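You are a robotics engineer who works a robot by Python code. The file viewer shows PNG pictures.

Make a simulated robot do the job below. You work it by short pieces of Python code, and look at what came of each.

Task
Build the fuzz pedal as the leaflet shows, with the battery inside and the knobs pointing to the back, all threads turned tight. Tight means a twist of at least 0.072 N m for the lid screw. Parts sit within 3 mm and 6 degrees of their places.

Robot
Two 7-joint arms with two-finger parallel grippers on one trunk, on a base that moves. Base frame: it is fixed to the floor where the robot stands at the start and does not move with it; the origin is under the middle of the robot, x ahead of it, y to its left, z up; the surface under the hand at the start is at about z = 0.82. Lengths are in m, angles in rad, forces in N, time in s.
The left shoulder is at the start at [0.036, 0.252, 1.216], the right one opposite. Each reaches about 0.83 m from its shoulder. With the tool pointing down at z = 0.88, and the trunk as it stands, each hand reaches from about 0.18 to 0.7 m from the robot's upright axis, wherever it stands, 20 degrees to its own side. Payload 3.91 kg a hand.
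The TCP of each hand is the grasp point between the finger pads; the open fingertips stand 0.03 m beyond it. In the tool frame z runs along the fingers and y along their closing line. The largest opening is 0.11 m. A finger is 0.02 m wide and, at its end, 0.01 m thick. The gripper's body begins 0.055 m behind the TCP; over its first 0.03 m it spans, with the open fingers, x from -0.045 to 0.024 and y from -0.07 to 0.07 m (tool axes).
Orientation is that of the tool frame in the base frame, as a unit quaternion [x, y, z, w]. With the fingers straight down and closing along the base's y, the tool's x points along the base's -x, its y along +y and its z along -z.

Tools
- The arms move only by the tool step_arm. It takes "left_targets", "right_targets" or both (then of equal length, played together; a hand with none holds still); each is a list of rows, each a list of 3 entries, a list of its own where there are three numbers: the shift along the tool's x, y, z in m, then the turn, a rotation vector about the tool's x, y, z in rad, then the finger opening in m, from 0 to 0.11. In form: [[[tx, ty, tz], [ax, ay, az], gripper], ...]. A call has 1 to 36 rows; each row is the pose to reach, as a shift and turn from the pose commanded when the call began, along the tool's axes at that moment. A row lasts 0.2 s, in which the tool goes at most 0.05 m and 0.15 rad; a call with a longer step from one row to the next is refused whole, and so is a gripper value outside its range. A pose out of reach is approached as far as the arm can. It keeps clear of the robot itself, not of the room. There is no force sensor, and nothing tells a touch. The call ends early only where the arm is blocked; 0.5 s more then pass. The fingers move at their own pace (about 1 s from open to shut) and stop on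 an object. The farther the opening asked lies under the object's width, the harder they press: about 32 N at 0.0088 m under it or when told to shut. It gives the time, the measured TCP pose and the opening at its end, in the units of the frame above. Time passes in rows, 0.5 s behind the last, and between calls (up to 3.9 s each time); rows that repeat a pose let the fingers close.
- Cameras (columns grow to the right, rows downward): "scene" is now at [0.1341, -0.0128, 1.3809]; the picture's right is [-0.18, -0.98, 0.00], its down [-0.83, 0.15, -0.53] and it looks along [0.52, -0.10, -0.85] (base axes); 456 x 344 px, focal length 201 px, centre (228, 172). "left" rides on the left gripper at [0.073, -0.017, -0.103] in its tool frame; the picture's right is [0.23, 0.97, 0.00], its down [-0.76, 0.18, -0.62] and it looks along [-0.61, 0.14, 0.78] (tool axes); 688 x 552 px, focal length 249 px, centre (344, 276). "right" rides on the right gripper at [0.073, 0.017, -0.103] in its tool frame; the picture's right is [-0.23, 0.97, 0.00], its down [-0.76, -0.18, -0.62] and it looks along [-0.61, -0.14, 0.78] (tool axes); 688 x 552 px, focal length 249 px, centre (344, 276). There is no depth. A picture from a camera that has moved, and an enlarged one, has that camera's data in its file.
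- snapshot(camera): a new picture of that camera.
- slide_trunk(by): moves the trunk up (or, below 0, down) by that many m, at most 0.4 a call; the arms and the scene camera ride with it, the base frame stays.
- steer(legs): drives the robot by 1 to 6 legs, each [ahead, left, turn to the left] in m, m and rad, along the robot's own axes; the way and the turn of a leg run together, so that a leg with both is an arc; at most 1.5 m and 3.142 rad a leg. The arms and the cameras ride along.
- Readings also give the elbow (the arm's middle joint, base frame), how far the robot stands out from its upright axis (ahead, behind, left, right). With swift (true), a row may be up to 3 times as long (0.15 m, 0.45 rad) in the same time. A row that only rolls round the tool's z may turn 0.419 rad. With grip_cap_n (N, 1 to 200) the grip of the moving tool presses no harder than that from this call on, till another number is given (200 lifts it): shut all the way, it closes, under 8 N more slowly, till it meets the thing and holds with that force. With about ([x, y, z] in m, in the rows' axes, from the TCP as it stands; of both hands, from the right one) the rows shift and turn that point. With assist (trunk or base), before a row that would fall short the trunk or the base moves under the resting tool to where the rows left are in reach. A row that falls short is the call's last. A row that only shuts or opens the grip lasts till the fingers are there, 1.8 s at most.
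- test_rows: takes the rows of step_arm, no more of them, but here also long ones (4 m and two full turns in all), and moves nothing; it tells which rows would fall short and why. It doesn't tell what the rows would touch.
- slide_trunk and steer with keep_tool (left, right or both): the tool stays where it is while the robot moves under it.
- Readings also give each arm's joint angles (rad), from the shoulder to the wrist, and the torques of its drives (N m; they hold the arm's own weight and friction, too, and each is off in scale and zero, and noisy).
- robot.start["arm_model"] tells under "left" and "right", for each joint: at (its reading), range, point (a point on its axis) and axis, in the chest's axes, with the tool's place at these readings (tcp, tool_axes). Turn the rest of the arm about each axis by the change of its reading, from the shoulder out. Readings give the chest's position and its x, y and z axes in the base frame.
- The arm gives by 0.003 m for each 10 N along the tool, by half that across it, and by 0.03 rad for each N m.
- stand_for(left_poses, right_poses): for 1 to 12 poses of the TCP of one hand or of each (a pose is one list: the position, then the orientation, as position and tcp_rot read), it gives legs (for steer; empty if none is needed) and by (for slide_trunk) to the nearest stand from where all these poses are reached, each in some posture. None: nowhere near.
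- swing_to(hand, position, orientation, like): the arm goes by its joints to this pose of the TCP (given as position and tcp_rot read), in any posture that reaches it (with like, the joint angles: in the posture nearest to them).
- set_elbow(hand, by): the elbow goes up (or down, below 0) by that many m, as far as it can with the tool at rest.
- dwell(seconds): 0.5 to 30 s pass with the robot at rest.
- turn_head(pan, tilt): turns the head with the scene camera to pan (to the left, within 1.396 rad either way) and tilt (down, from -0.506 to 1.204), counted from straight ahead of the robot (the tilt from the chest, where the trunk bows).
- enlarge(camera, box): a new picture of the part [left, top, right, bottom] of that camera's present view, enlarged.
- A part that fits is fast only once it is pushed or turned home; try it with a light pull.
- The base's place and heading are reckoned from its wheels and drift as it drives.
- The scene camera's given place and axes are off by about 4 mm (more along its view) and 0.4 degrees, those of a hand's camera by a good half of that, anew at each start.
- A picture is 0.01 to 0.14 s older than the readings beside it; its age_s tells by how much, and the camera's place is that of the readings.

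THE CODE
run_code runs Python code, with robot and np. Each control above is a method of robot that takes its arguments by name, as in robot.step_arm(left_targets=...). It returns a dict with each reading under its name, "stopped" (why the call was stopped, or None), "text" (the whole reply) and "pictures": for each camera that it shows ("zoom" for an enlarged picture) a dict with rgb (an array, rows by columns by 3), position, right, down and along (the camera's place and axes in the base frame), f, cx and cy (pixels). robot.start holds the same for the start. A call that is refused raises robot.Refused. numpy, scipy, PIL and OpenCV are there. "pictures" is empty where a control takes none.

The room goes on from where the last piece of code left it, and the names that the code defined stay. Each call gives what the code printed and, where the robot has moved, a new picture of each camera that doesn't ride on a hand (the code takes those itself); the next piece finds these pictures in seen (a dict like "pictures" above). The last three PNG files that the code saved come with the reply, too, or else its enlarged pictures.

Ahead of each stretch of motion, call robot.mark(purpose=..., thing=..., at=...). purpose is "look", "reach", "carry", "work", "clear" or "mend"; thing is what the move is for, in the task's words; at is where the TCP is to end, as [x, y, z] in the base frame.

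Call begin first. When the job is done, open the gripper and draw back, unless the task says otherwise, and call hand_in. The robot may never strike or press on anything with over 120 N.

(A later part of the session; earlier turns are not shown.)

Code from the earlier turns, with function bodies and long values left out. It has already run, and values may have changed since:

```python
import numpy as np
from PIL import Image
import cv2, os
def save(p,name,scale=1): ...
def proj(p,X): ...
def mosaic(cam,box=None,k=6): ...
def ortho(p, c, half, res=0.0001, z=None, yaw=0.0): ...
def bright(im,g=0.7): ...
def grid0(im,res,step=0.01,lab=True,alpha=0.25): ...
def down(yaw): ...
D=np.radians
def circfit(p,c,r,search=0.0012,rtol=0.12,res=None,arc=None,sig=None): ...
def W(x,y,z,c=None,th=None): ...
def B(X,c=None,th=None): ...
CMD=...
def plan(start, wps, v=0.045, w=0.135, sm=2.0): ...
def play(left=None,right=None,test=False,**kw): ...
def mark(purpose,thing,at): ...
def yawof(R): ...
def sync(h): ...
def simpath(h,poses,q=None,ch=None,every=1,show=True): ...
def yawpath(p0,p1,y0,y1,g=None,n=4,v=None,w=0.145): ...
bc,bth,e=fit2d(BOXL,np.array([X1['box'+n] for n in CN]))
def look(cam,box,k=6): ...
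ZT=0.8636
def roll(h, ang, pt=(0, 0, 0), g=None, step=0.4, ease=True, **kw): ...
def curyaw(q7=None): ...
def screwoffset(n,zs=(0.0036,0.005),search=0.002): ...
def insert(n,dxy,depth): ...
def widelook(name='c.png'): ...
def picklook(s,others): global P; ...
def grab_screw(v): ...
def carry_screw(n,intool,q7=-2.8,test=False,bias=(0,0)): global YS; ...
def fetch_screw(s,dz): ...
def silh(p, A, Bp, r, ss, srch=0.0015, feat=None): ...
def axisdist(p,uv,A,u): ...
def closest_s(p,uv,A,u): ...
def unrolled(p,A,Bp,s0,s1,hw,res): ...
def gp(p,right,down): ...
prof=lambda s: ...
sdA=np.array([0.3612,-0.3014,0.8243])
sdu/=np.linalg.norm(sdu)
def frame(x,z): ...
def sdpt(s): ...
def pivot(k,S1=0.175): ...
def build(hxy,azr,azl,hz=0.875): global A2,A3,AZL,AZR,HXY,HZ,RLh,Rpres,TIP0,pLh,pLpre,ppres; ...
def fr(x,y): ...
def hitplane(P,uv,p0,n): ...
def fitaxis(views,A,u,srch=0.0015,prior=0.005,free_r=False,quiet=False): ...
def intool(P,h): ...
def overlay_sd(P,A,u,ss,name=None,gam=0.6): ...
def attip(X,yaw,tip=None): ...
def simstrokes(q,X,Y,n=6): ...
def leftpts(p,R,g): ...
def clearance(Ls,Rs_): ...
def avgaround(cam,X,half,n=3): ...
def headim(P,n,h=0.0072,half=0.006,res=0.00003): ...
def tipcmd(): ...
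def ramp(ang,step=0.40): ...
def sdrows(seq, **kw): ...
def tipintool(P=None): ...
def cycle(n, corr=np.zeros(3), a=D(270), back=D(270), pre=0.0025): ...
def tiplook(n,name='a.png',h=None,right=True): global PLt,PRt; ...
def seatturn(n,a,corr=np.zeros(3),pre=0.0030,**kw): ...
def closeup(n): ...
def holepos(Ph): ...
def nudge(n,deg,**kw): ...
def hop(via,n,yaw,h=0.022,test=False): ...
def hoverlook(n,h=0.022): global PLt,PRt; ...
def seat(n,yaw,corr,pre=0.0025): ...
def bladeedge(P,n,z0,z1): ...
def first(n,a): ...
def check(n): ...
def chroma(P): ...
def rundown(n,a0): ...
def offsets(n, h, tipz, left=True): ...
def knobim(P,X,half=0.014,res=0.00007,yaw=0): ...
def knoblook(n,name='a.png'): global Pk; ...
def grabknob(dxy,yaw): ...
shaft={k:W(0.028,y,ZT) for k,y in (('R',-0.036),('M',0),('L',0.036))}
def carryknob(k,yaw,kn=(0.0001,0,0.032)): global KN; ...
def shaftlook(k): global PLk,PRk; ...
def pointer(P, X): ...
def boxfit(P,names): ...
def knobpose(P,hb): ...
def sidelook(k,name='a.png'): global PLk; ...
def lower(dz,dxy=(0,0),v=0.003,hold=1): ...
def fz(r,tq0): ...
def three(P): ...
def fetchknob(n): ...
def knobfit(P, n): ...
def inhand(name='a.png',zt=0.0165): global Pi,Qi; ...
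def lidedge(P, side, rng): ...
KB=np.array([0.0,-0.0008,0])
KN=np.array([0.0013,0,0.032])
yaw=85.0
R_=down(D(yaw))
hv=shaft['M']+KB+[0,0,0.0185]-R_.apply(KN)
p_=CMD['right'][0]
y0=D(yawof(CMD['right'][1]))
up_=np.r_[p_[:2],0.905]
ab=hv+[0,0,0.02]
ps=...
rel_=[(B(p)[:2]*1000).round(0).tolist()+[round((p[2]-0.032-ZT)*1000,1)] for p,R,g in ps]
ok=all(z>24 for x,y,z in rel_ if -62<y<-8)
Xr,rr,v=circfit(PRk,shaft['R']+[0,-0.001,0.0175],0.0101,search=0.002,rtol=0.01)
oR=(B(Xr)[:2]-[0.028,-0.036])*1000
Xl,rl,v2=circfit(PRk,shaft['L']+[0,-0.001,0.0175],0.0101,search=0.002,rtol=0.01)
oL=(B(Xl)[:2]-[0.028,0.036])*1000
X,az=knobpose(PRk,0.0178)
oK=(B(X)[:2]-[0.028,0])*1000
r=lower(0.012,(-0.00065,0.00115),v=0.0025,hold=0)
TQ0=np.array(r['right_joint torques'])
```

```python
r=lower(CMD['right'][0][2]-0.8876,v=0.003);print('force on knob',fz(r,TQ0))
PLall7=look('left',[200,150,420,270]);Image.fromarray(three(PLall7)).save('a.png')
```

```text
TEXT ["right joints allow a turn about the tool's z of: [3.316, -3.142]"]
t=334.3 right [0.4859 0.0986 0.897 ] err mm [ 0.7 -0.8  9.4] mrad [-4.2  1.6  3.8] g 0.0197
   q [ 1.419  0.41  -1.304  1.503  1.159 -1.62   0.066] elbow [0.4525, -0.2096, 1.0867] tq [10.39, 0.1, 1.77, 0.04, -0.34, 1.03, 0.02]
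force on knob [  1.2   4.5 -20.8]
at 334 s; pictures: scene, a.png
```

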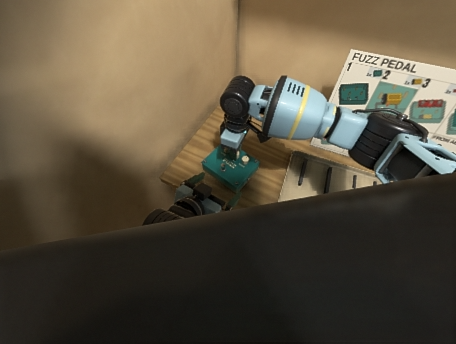

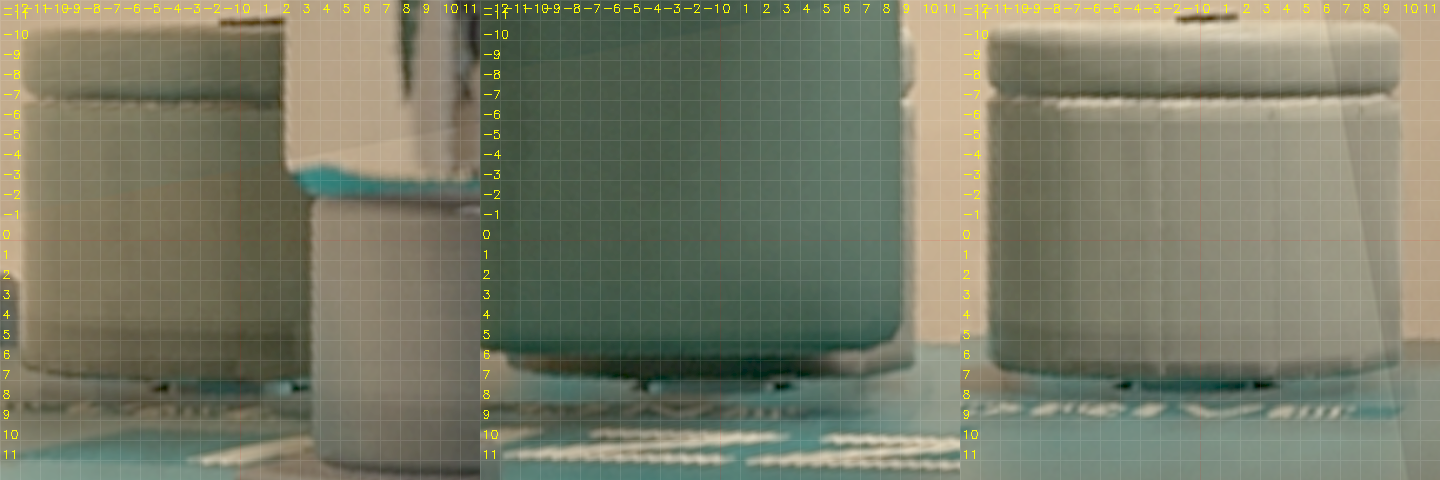

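```python
p_,R_,_=CMD['right'];pn=np.r_[p_[:2],0.8958];pe=np.array([0.46,0.02,1.0])
mark('clear','knob',pe)
r=play(right=plan(CMD['right'],[(pn,R_,0.0,0.004)],sm=0.01)+[(pn,R_,0.028)])
Rr_=plan(CMD['right'],[(pn+[0,0,0.02],None,0.028,0.014),(pn+[0,0,0.045],None,0.028,0.025),(pe,None,0.11,0.035)])
pl0,Rl0,_=CMD['left'];Ll_=plan(CMD['left'],[(pl0-Rl0.apply([0,0,0.035]),None,0.11,0.008)])
simpath('left',Ll_,every=4)
r=play(left=Ll_,right=Rr_)
PF=look('right',[200,90,480,320],4);save(dict(rgb=bright(PF['rgb'],0.75)),'a.png')
PLF=look('left',[220,150,420,270]);save(dict(rgb=bright(PLF['rgb'][::-1,::-1],0.65)),'b.png')
SF=mosaic('scene',[140,40,456,260],4);save(SF,'c.png')
```

```text
TEXT ["right joints allow a turn about the tool's z of: [3.142, -3.142]"]
t=335.4 right [0.4848 0.1    0.8954] err mm [-0.4  0.6 -0.4] mrad [-5.5  3.1  3.8] g 0.0279
   q [ 1.419  0.41  -1.304  1.506  1.157 -1.62   0.072] elbow [0.4555, -0.2052, 1.085] tq [19.01, 0.3, 7.18, 2.61, -0.11, 0.22, -0.1]
[ 0.16  0.   -0.6   2.16  0.09 -1.01 -0.17] elb [-0.112  0.154  0.882] gap 0.229 err 0.0
[ 0.12  0.04 -0.6   2.25  0.09 -1.05 -0.17] elb [-0.13   0.157  0.883] gap 0.228 err 0.0
[ 0.11  0.04 -0.59  2.28  0.09 -1.06 -0.17] elb [-0.134  0.157  0.883] gap 0.228 err 0.0
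TEXT ["left joints allow a turn about the tool's z of: [5.236, 0.0]", "right joints allow a turn about the tool's z of: [2.793, -3.142]"]
t=337.5 left [0.3074 0.1137 0.9174] err mm [-0.1 -0.2 -0.1] mrad [ 1.7  2.7 -1. ] g 0.1098
   q [ 0.112  0.047 -0.593  2.279  0.094 -1.068 -0.168] elbow [-0.1334, 0.1594, 0.8864] tq [2.09, -2.56, 0.55, 10.48, 0.18, 0.88, 0.21]
t=337.5 right [0.4621 0.0197 1.0015] err mm [ 2.1 -0.3  1.5] mrad [-2.7  2.9  3.8] g 0.1098
   q [ 1.546  0.665 -1.248  1.909  1.374 -1.766  0.223] elbow [0.4729, -0.285, 1.1383] tq [17.48, 1.59, 7.88, 0.87, 0.06, 0.09, -0.13]
at 337 s; pictures: scene, a.png, b.png, c.png
```

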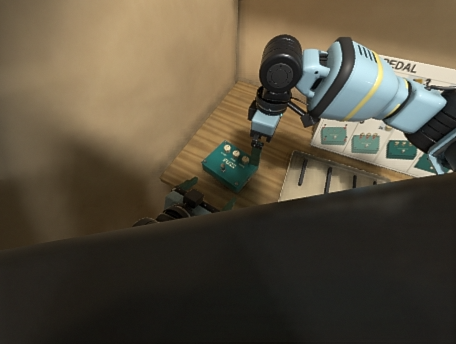

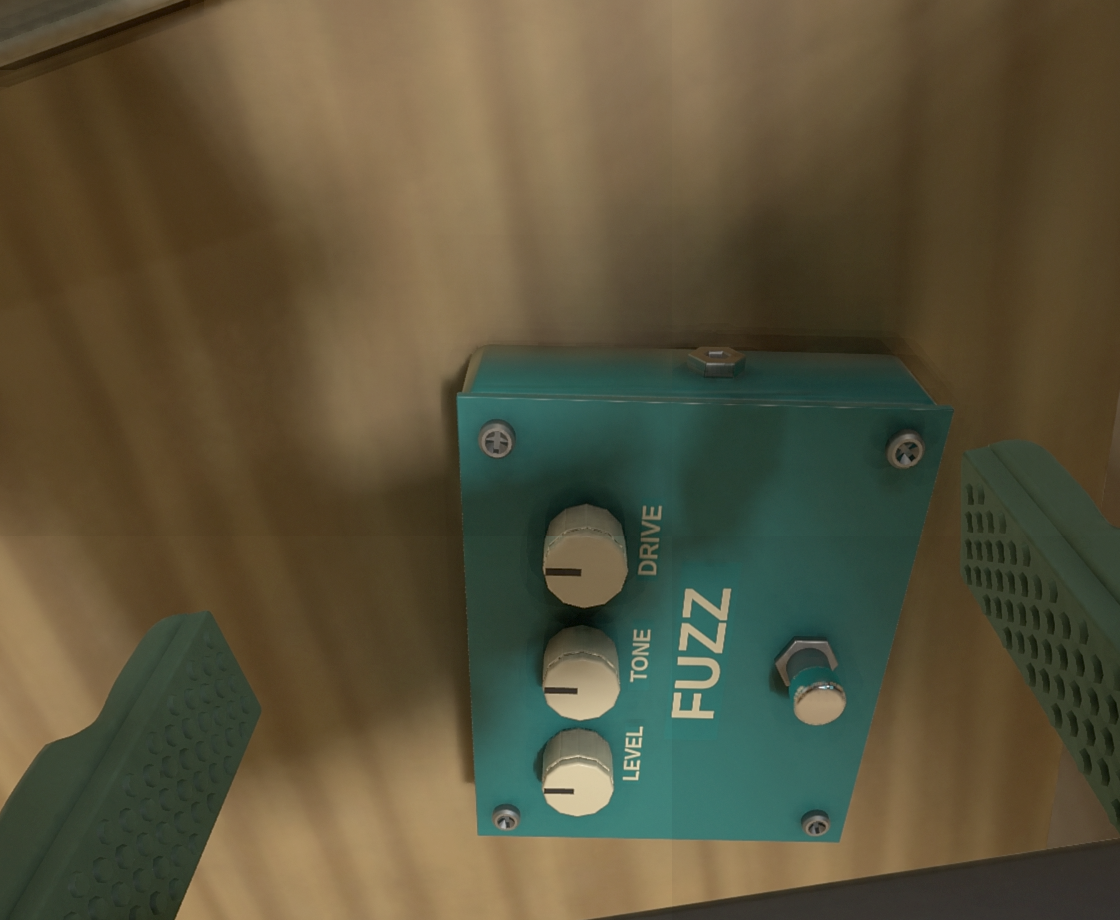

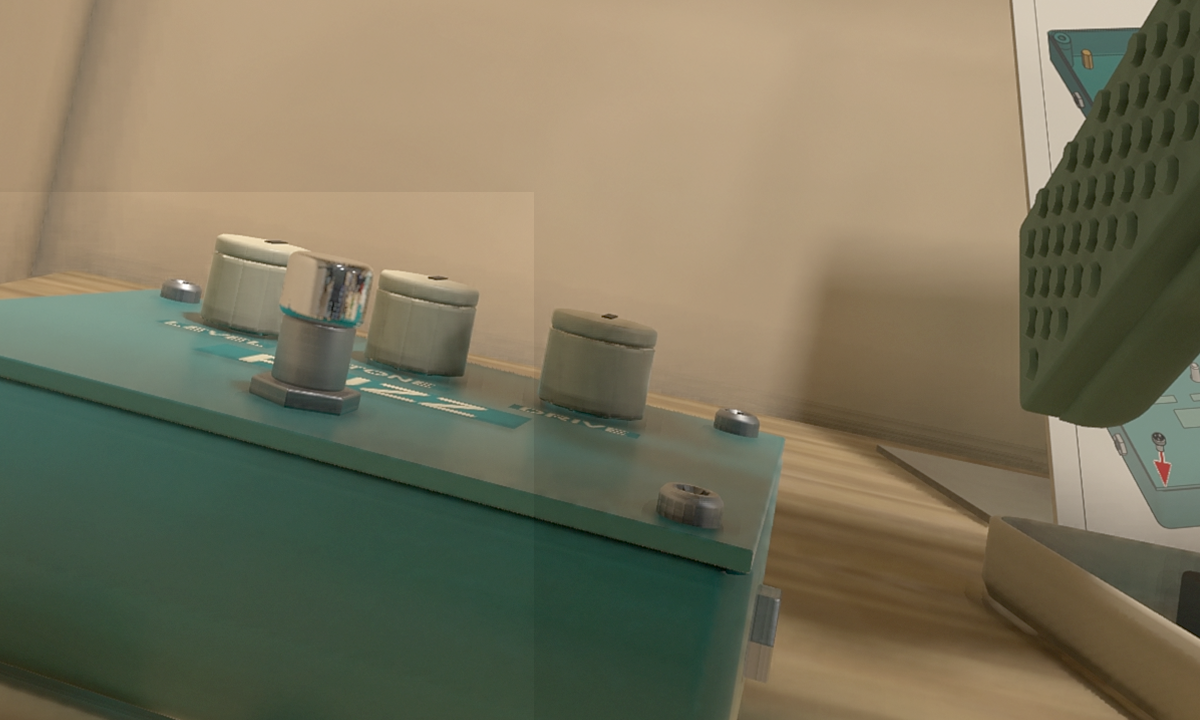

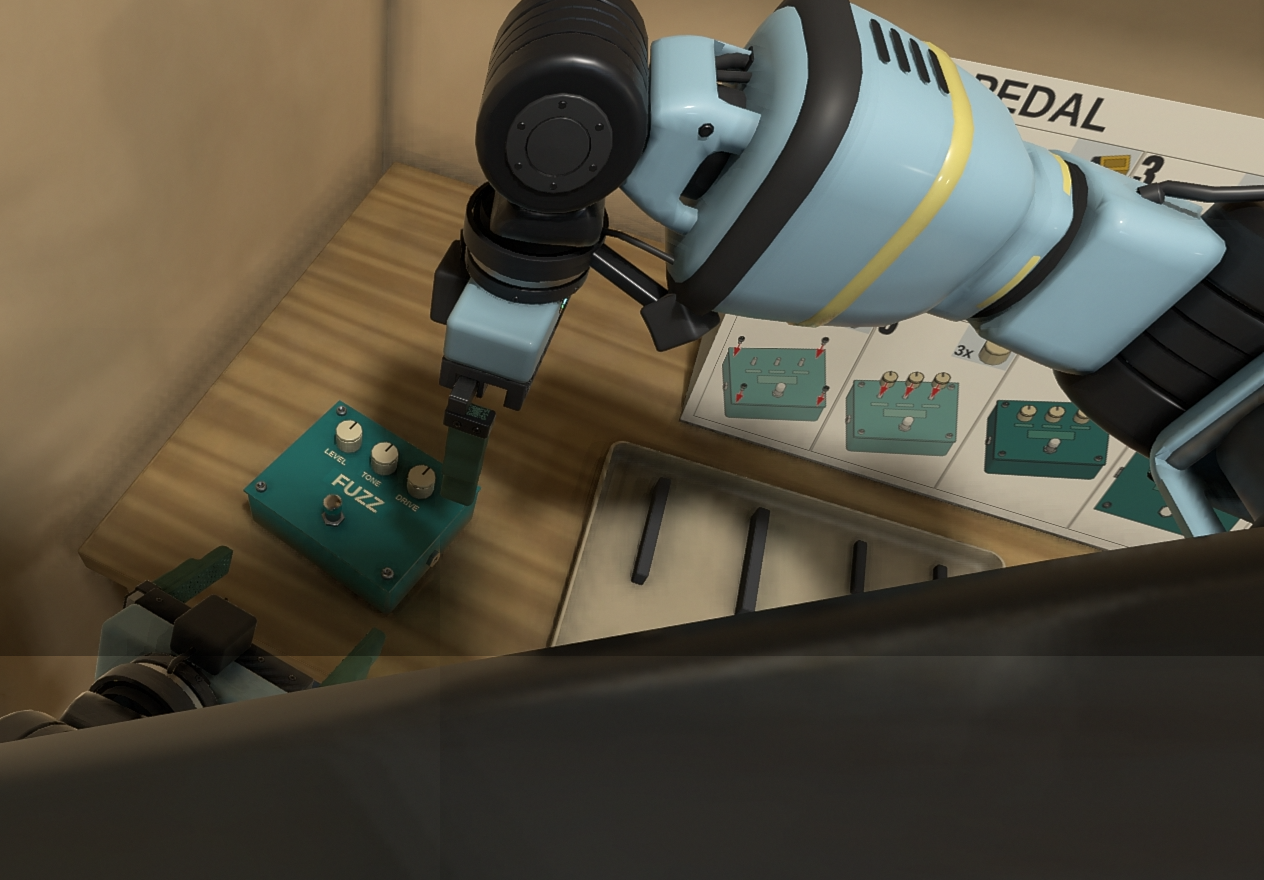

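```python
PF2=look('right',[300,175,450,310],6)
a1=lidedge(PF2,'back',np.arange(-0.065,0.065,0.003))
for k in 'LMR':
    Xr,rr,v=circfit(PF2,shaft[k]+[0,-0.001,0.0175],0.0101,search=0.003,rtol=0.01);print(k,((B(Xr)-B(shaft[k]))[:2]*1000).round(2),'pointer vs back',round(pointer(PF2,Xr+[0,0,0.0007])-np.degrees(bth)-a1,2))
Image.fromarray(bright(ortho(PF2,W(0,0,ZT+0.018),(0.068,0.085),0.00017,yaw=bth),0.7)).save('a.png')
Lf=look('left',[0,60,344,320],3);Rf=look('right',[0,0,688,300],2)
for P in (Lf,Rf):
    P['rgb']=bright(P['rgb'],0.7).copy()
    for s in np.arange(0,0.21,0.02):
        X=sdA+sdu*s
        if (X-P['position'])@P['along']>0:
            u=proj(P,X);cv2.circle(P['rgb'],(int(u[0]),int(u[1])),3,(255,0,255),-1)
save(dict(rgb=Lf['rgb'][::-1,::-1]),'b.png');save(Rf,'c.png')
```

```text
back edge offset 1.9 turn deg 0.2 n 39 44
L [-0.42  0.04] pointer vs back 0.89
M [-0.24  0.03] pointer vs back -0.27
R [ 0.03 -0.2 ] pointer vs back -0.19
at 337 s; pictures: a.png, b.png, c.png
```

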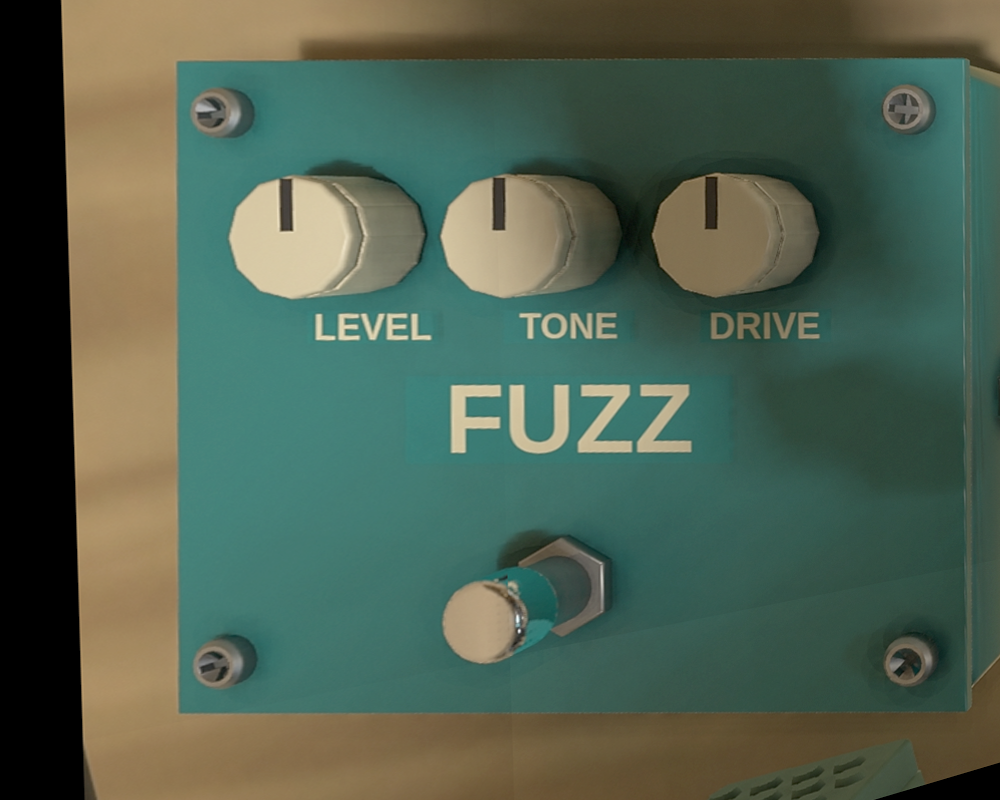

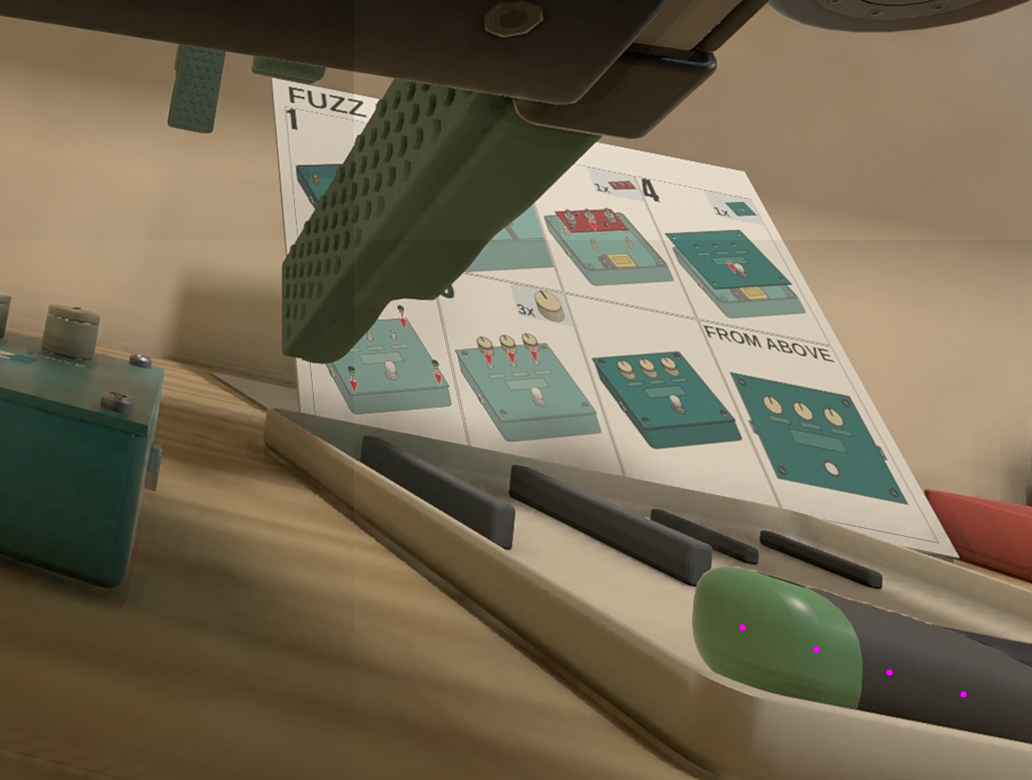

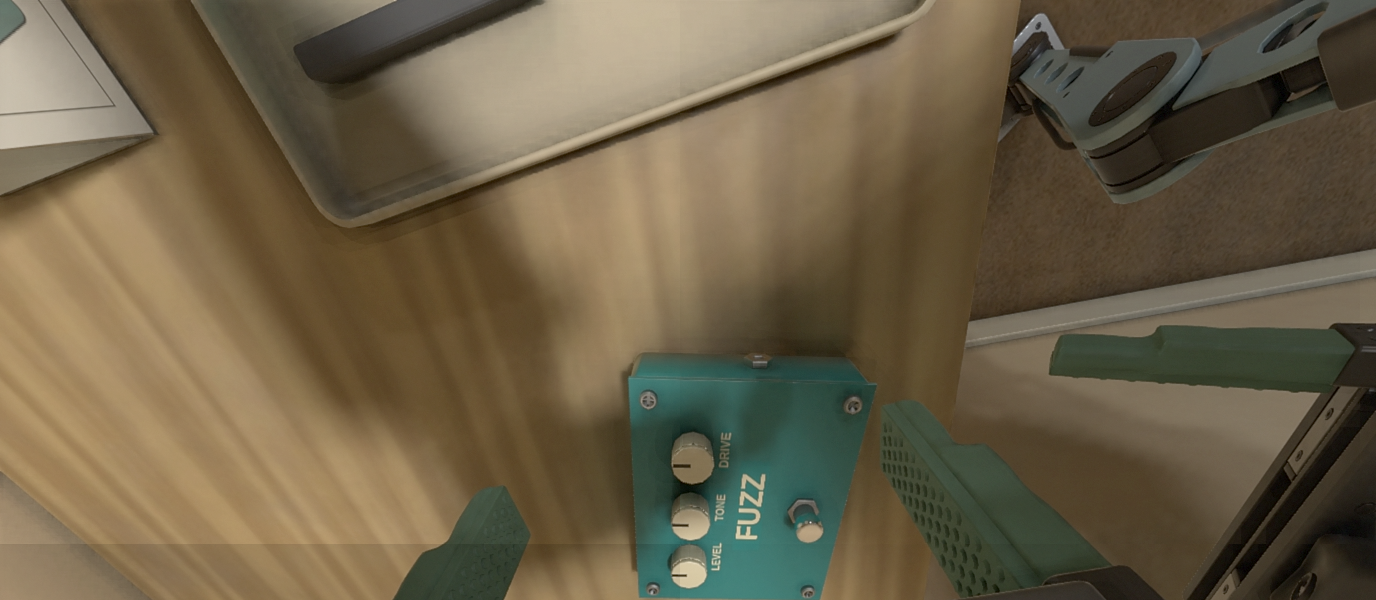

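Request:
hand_in()

```text
Handed in.
```

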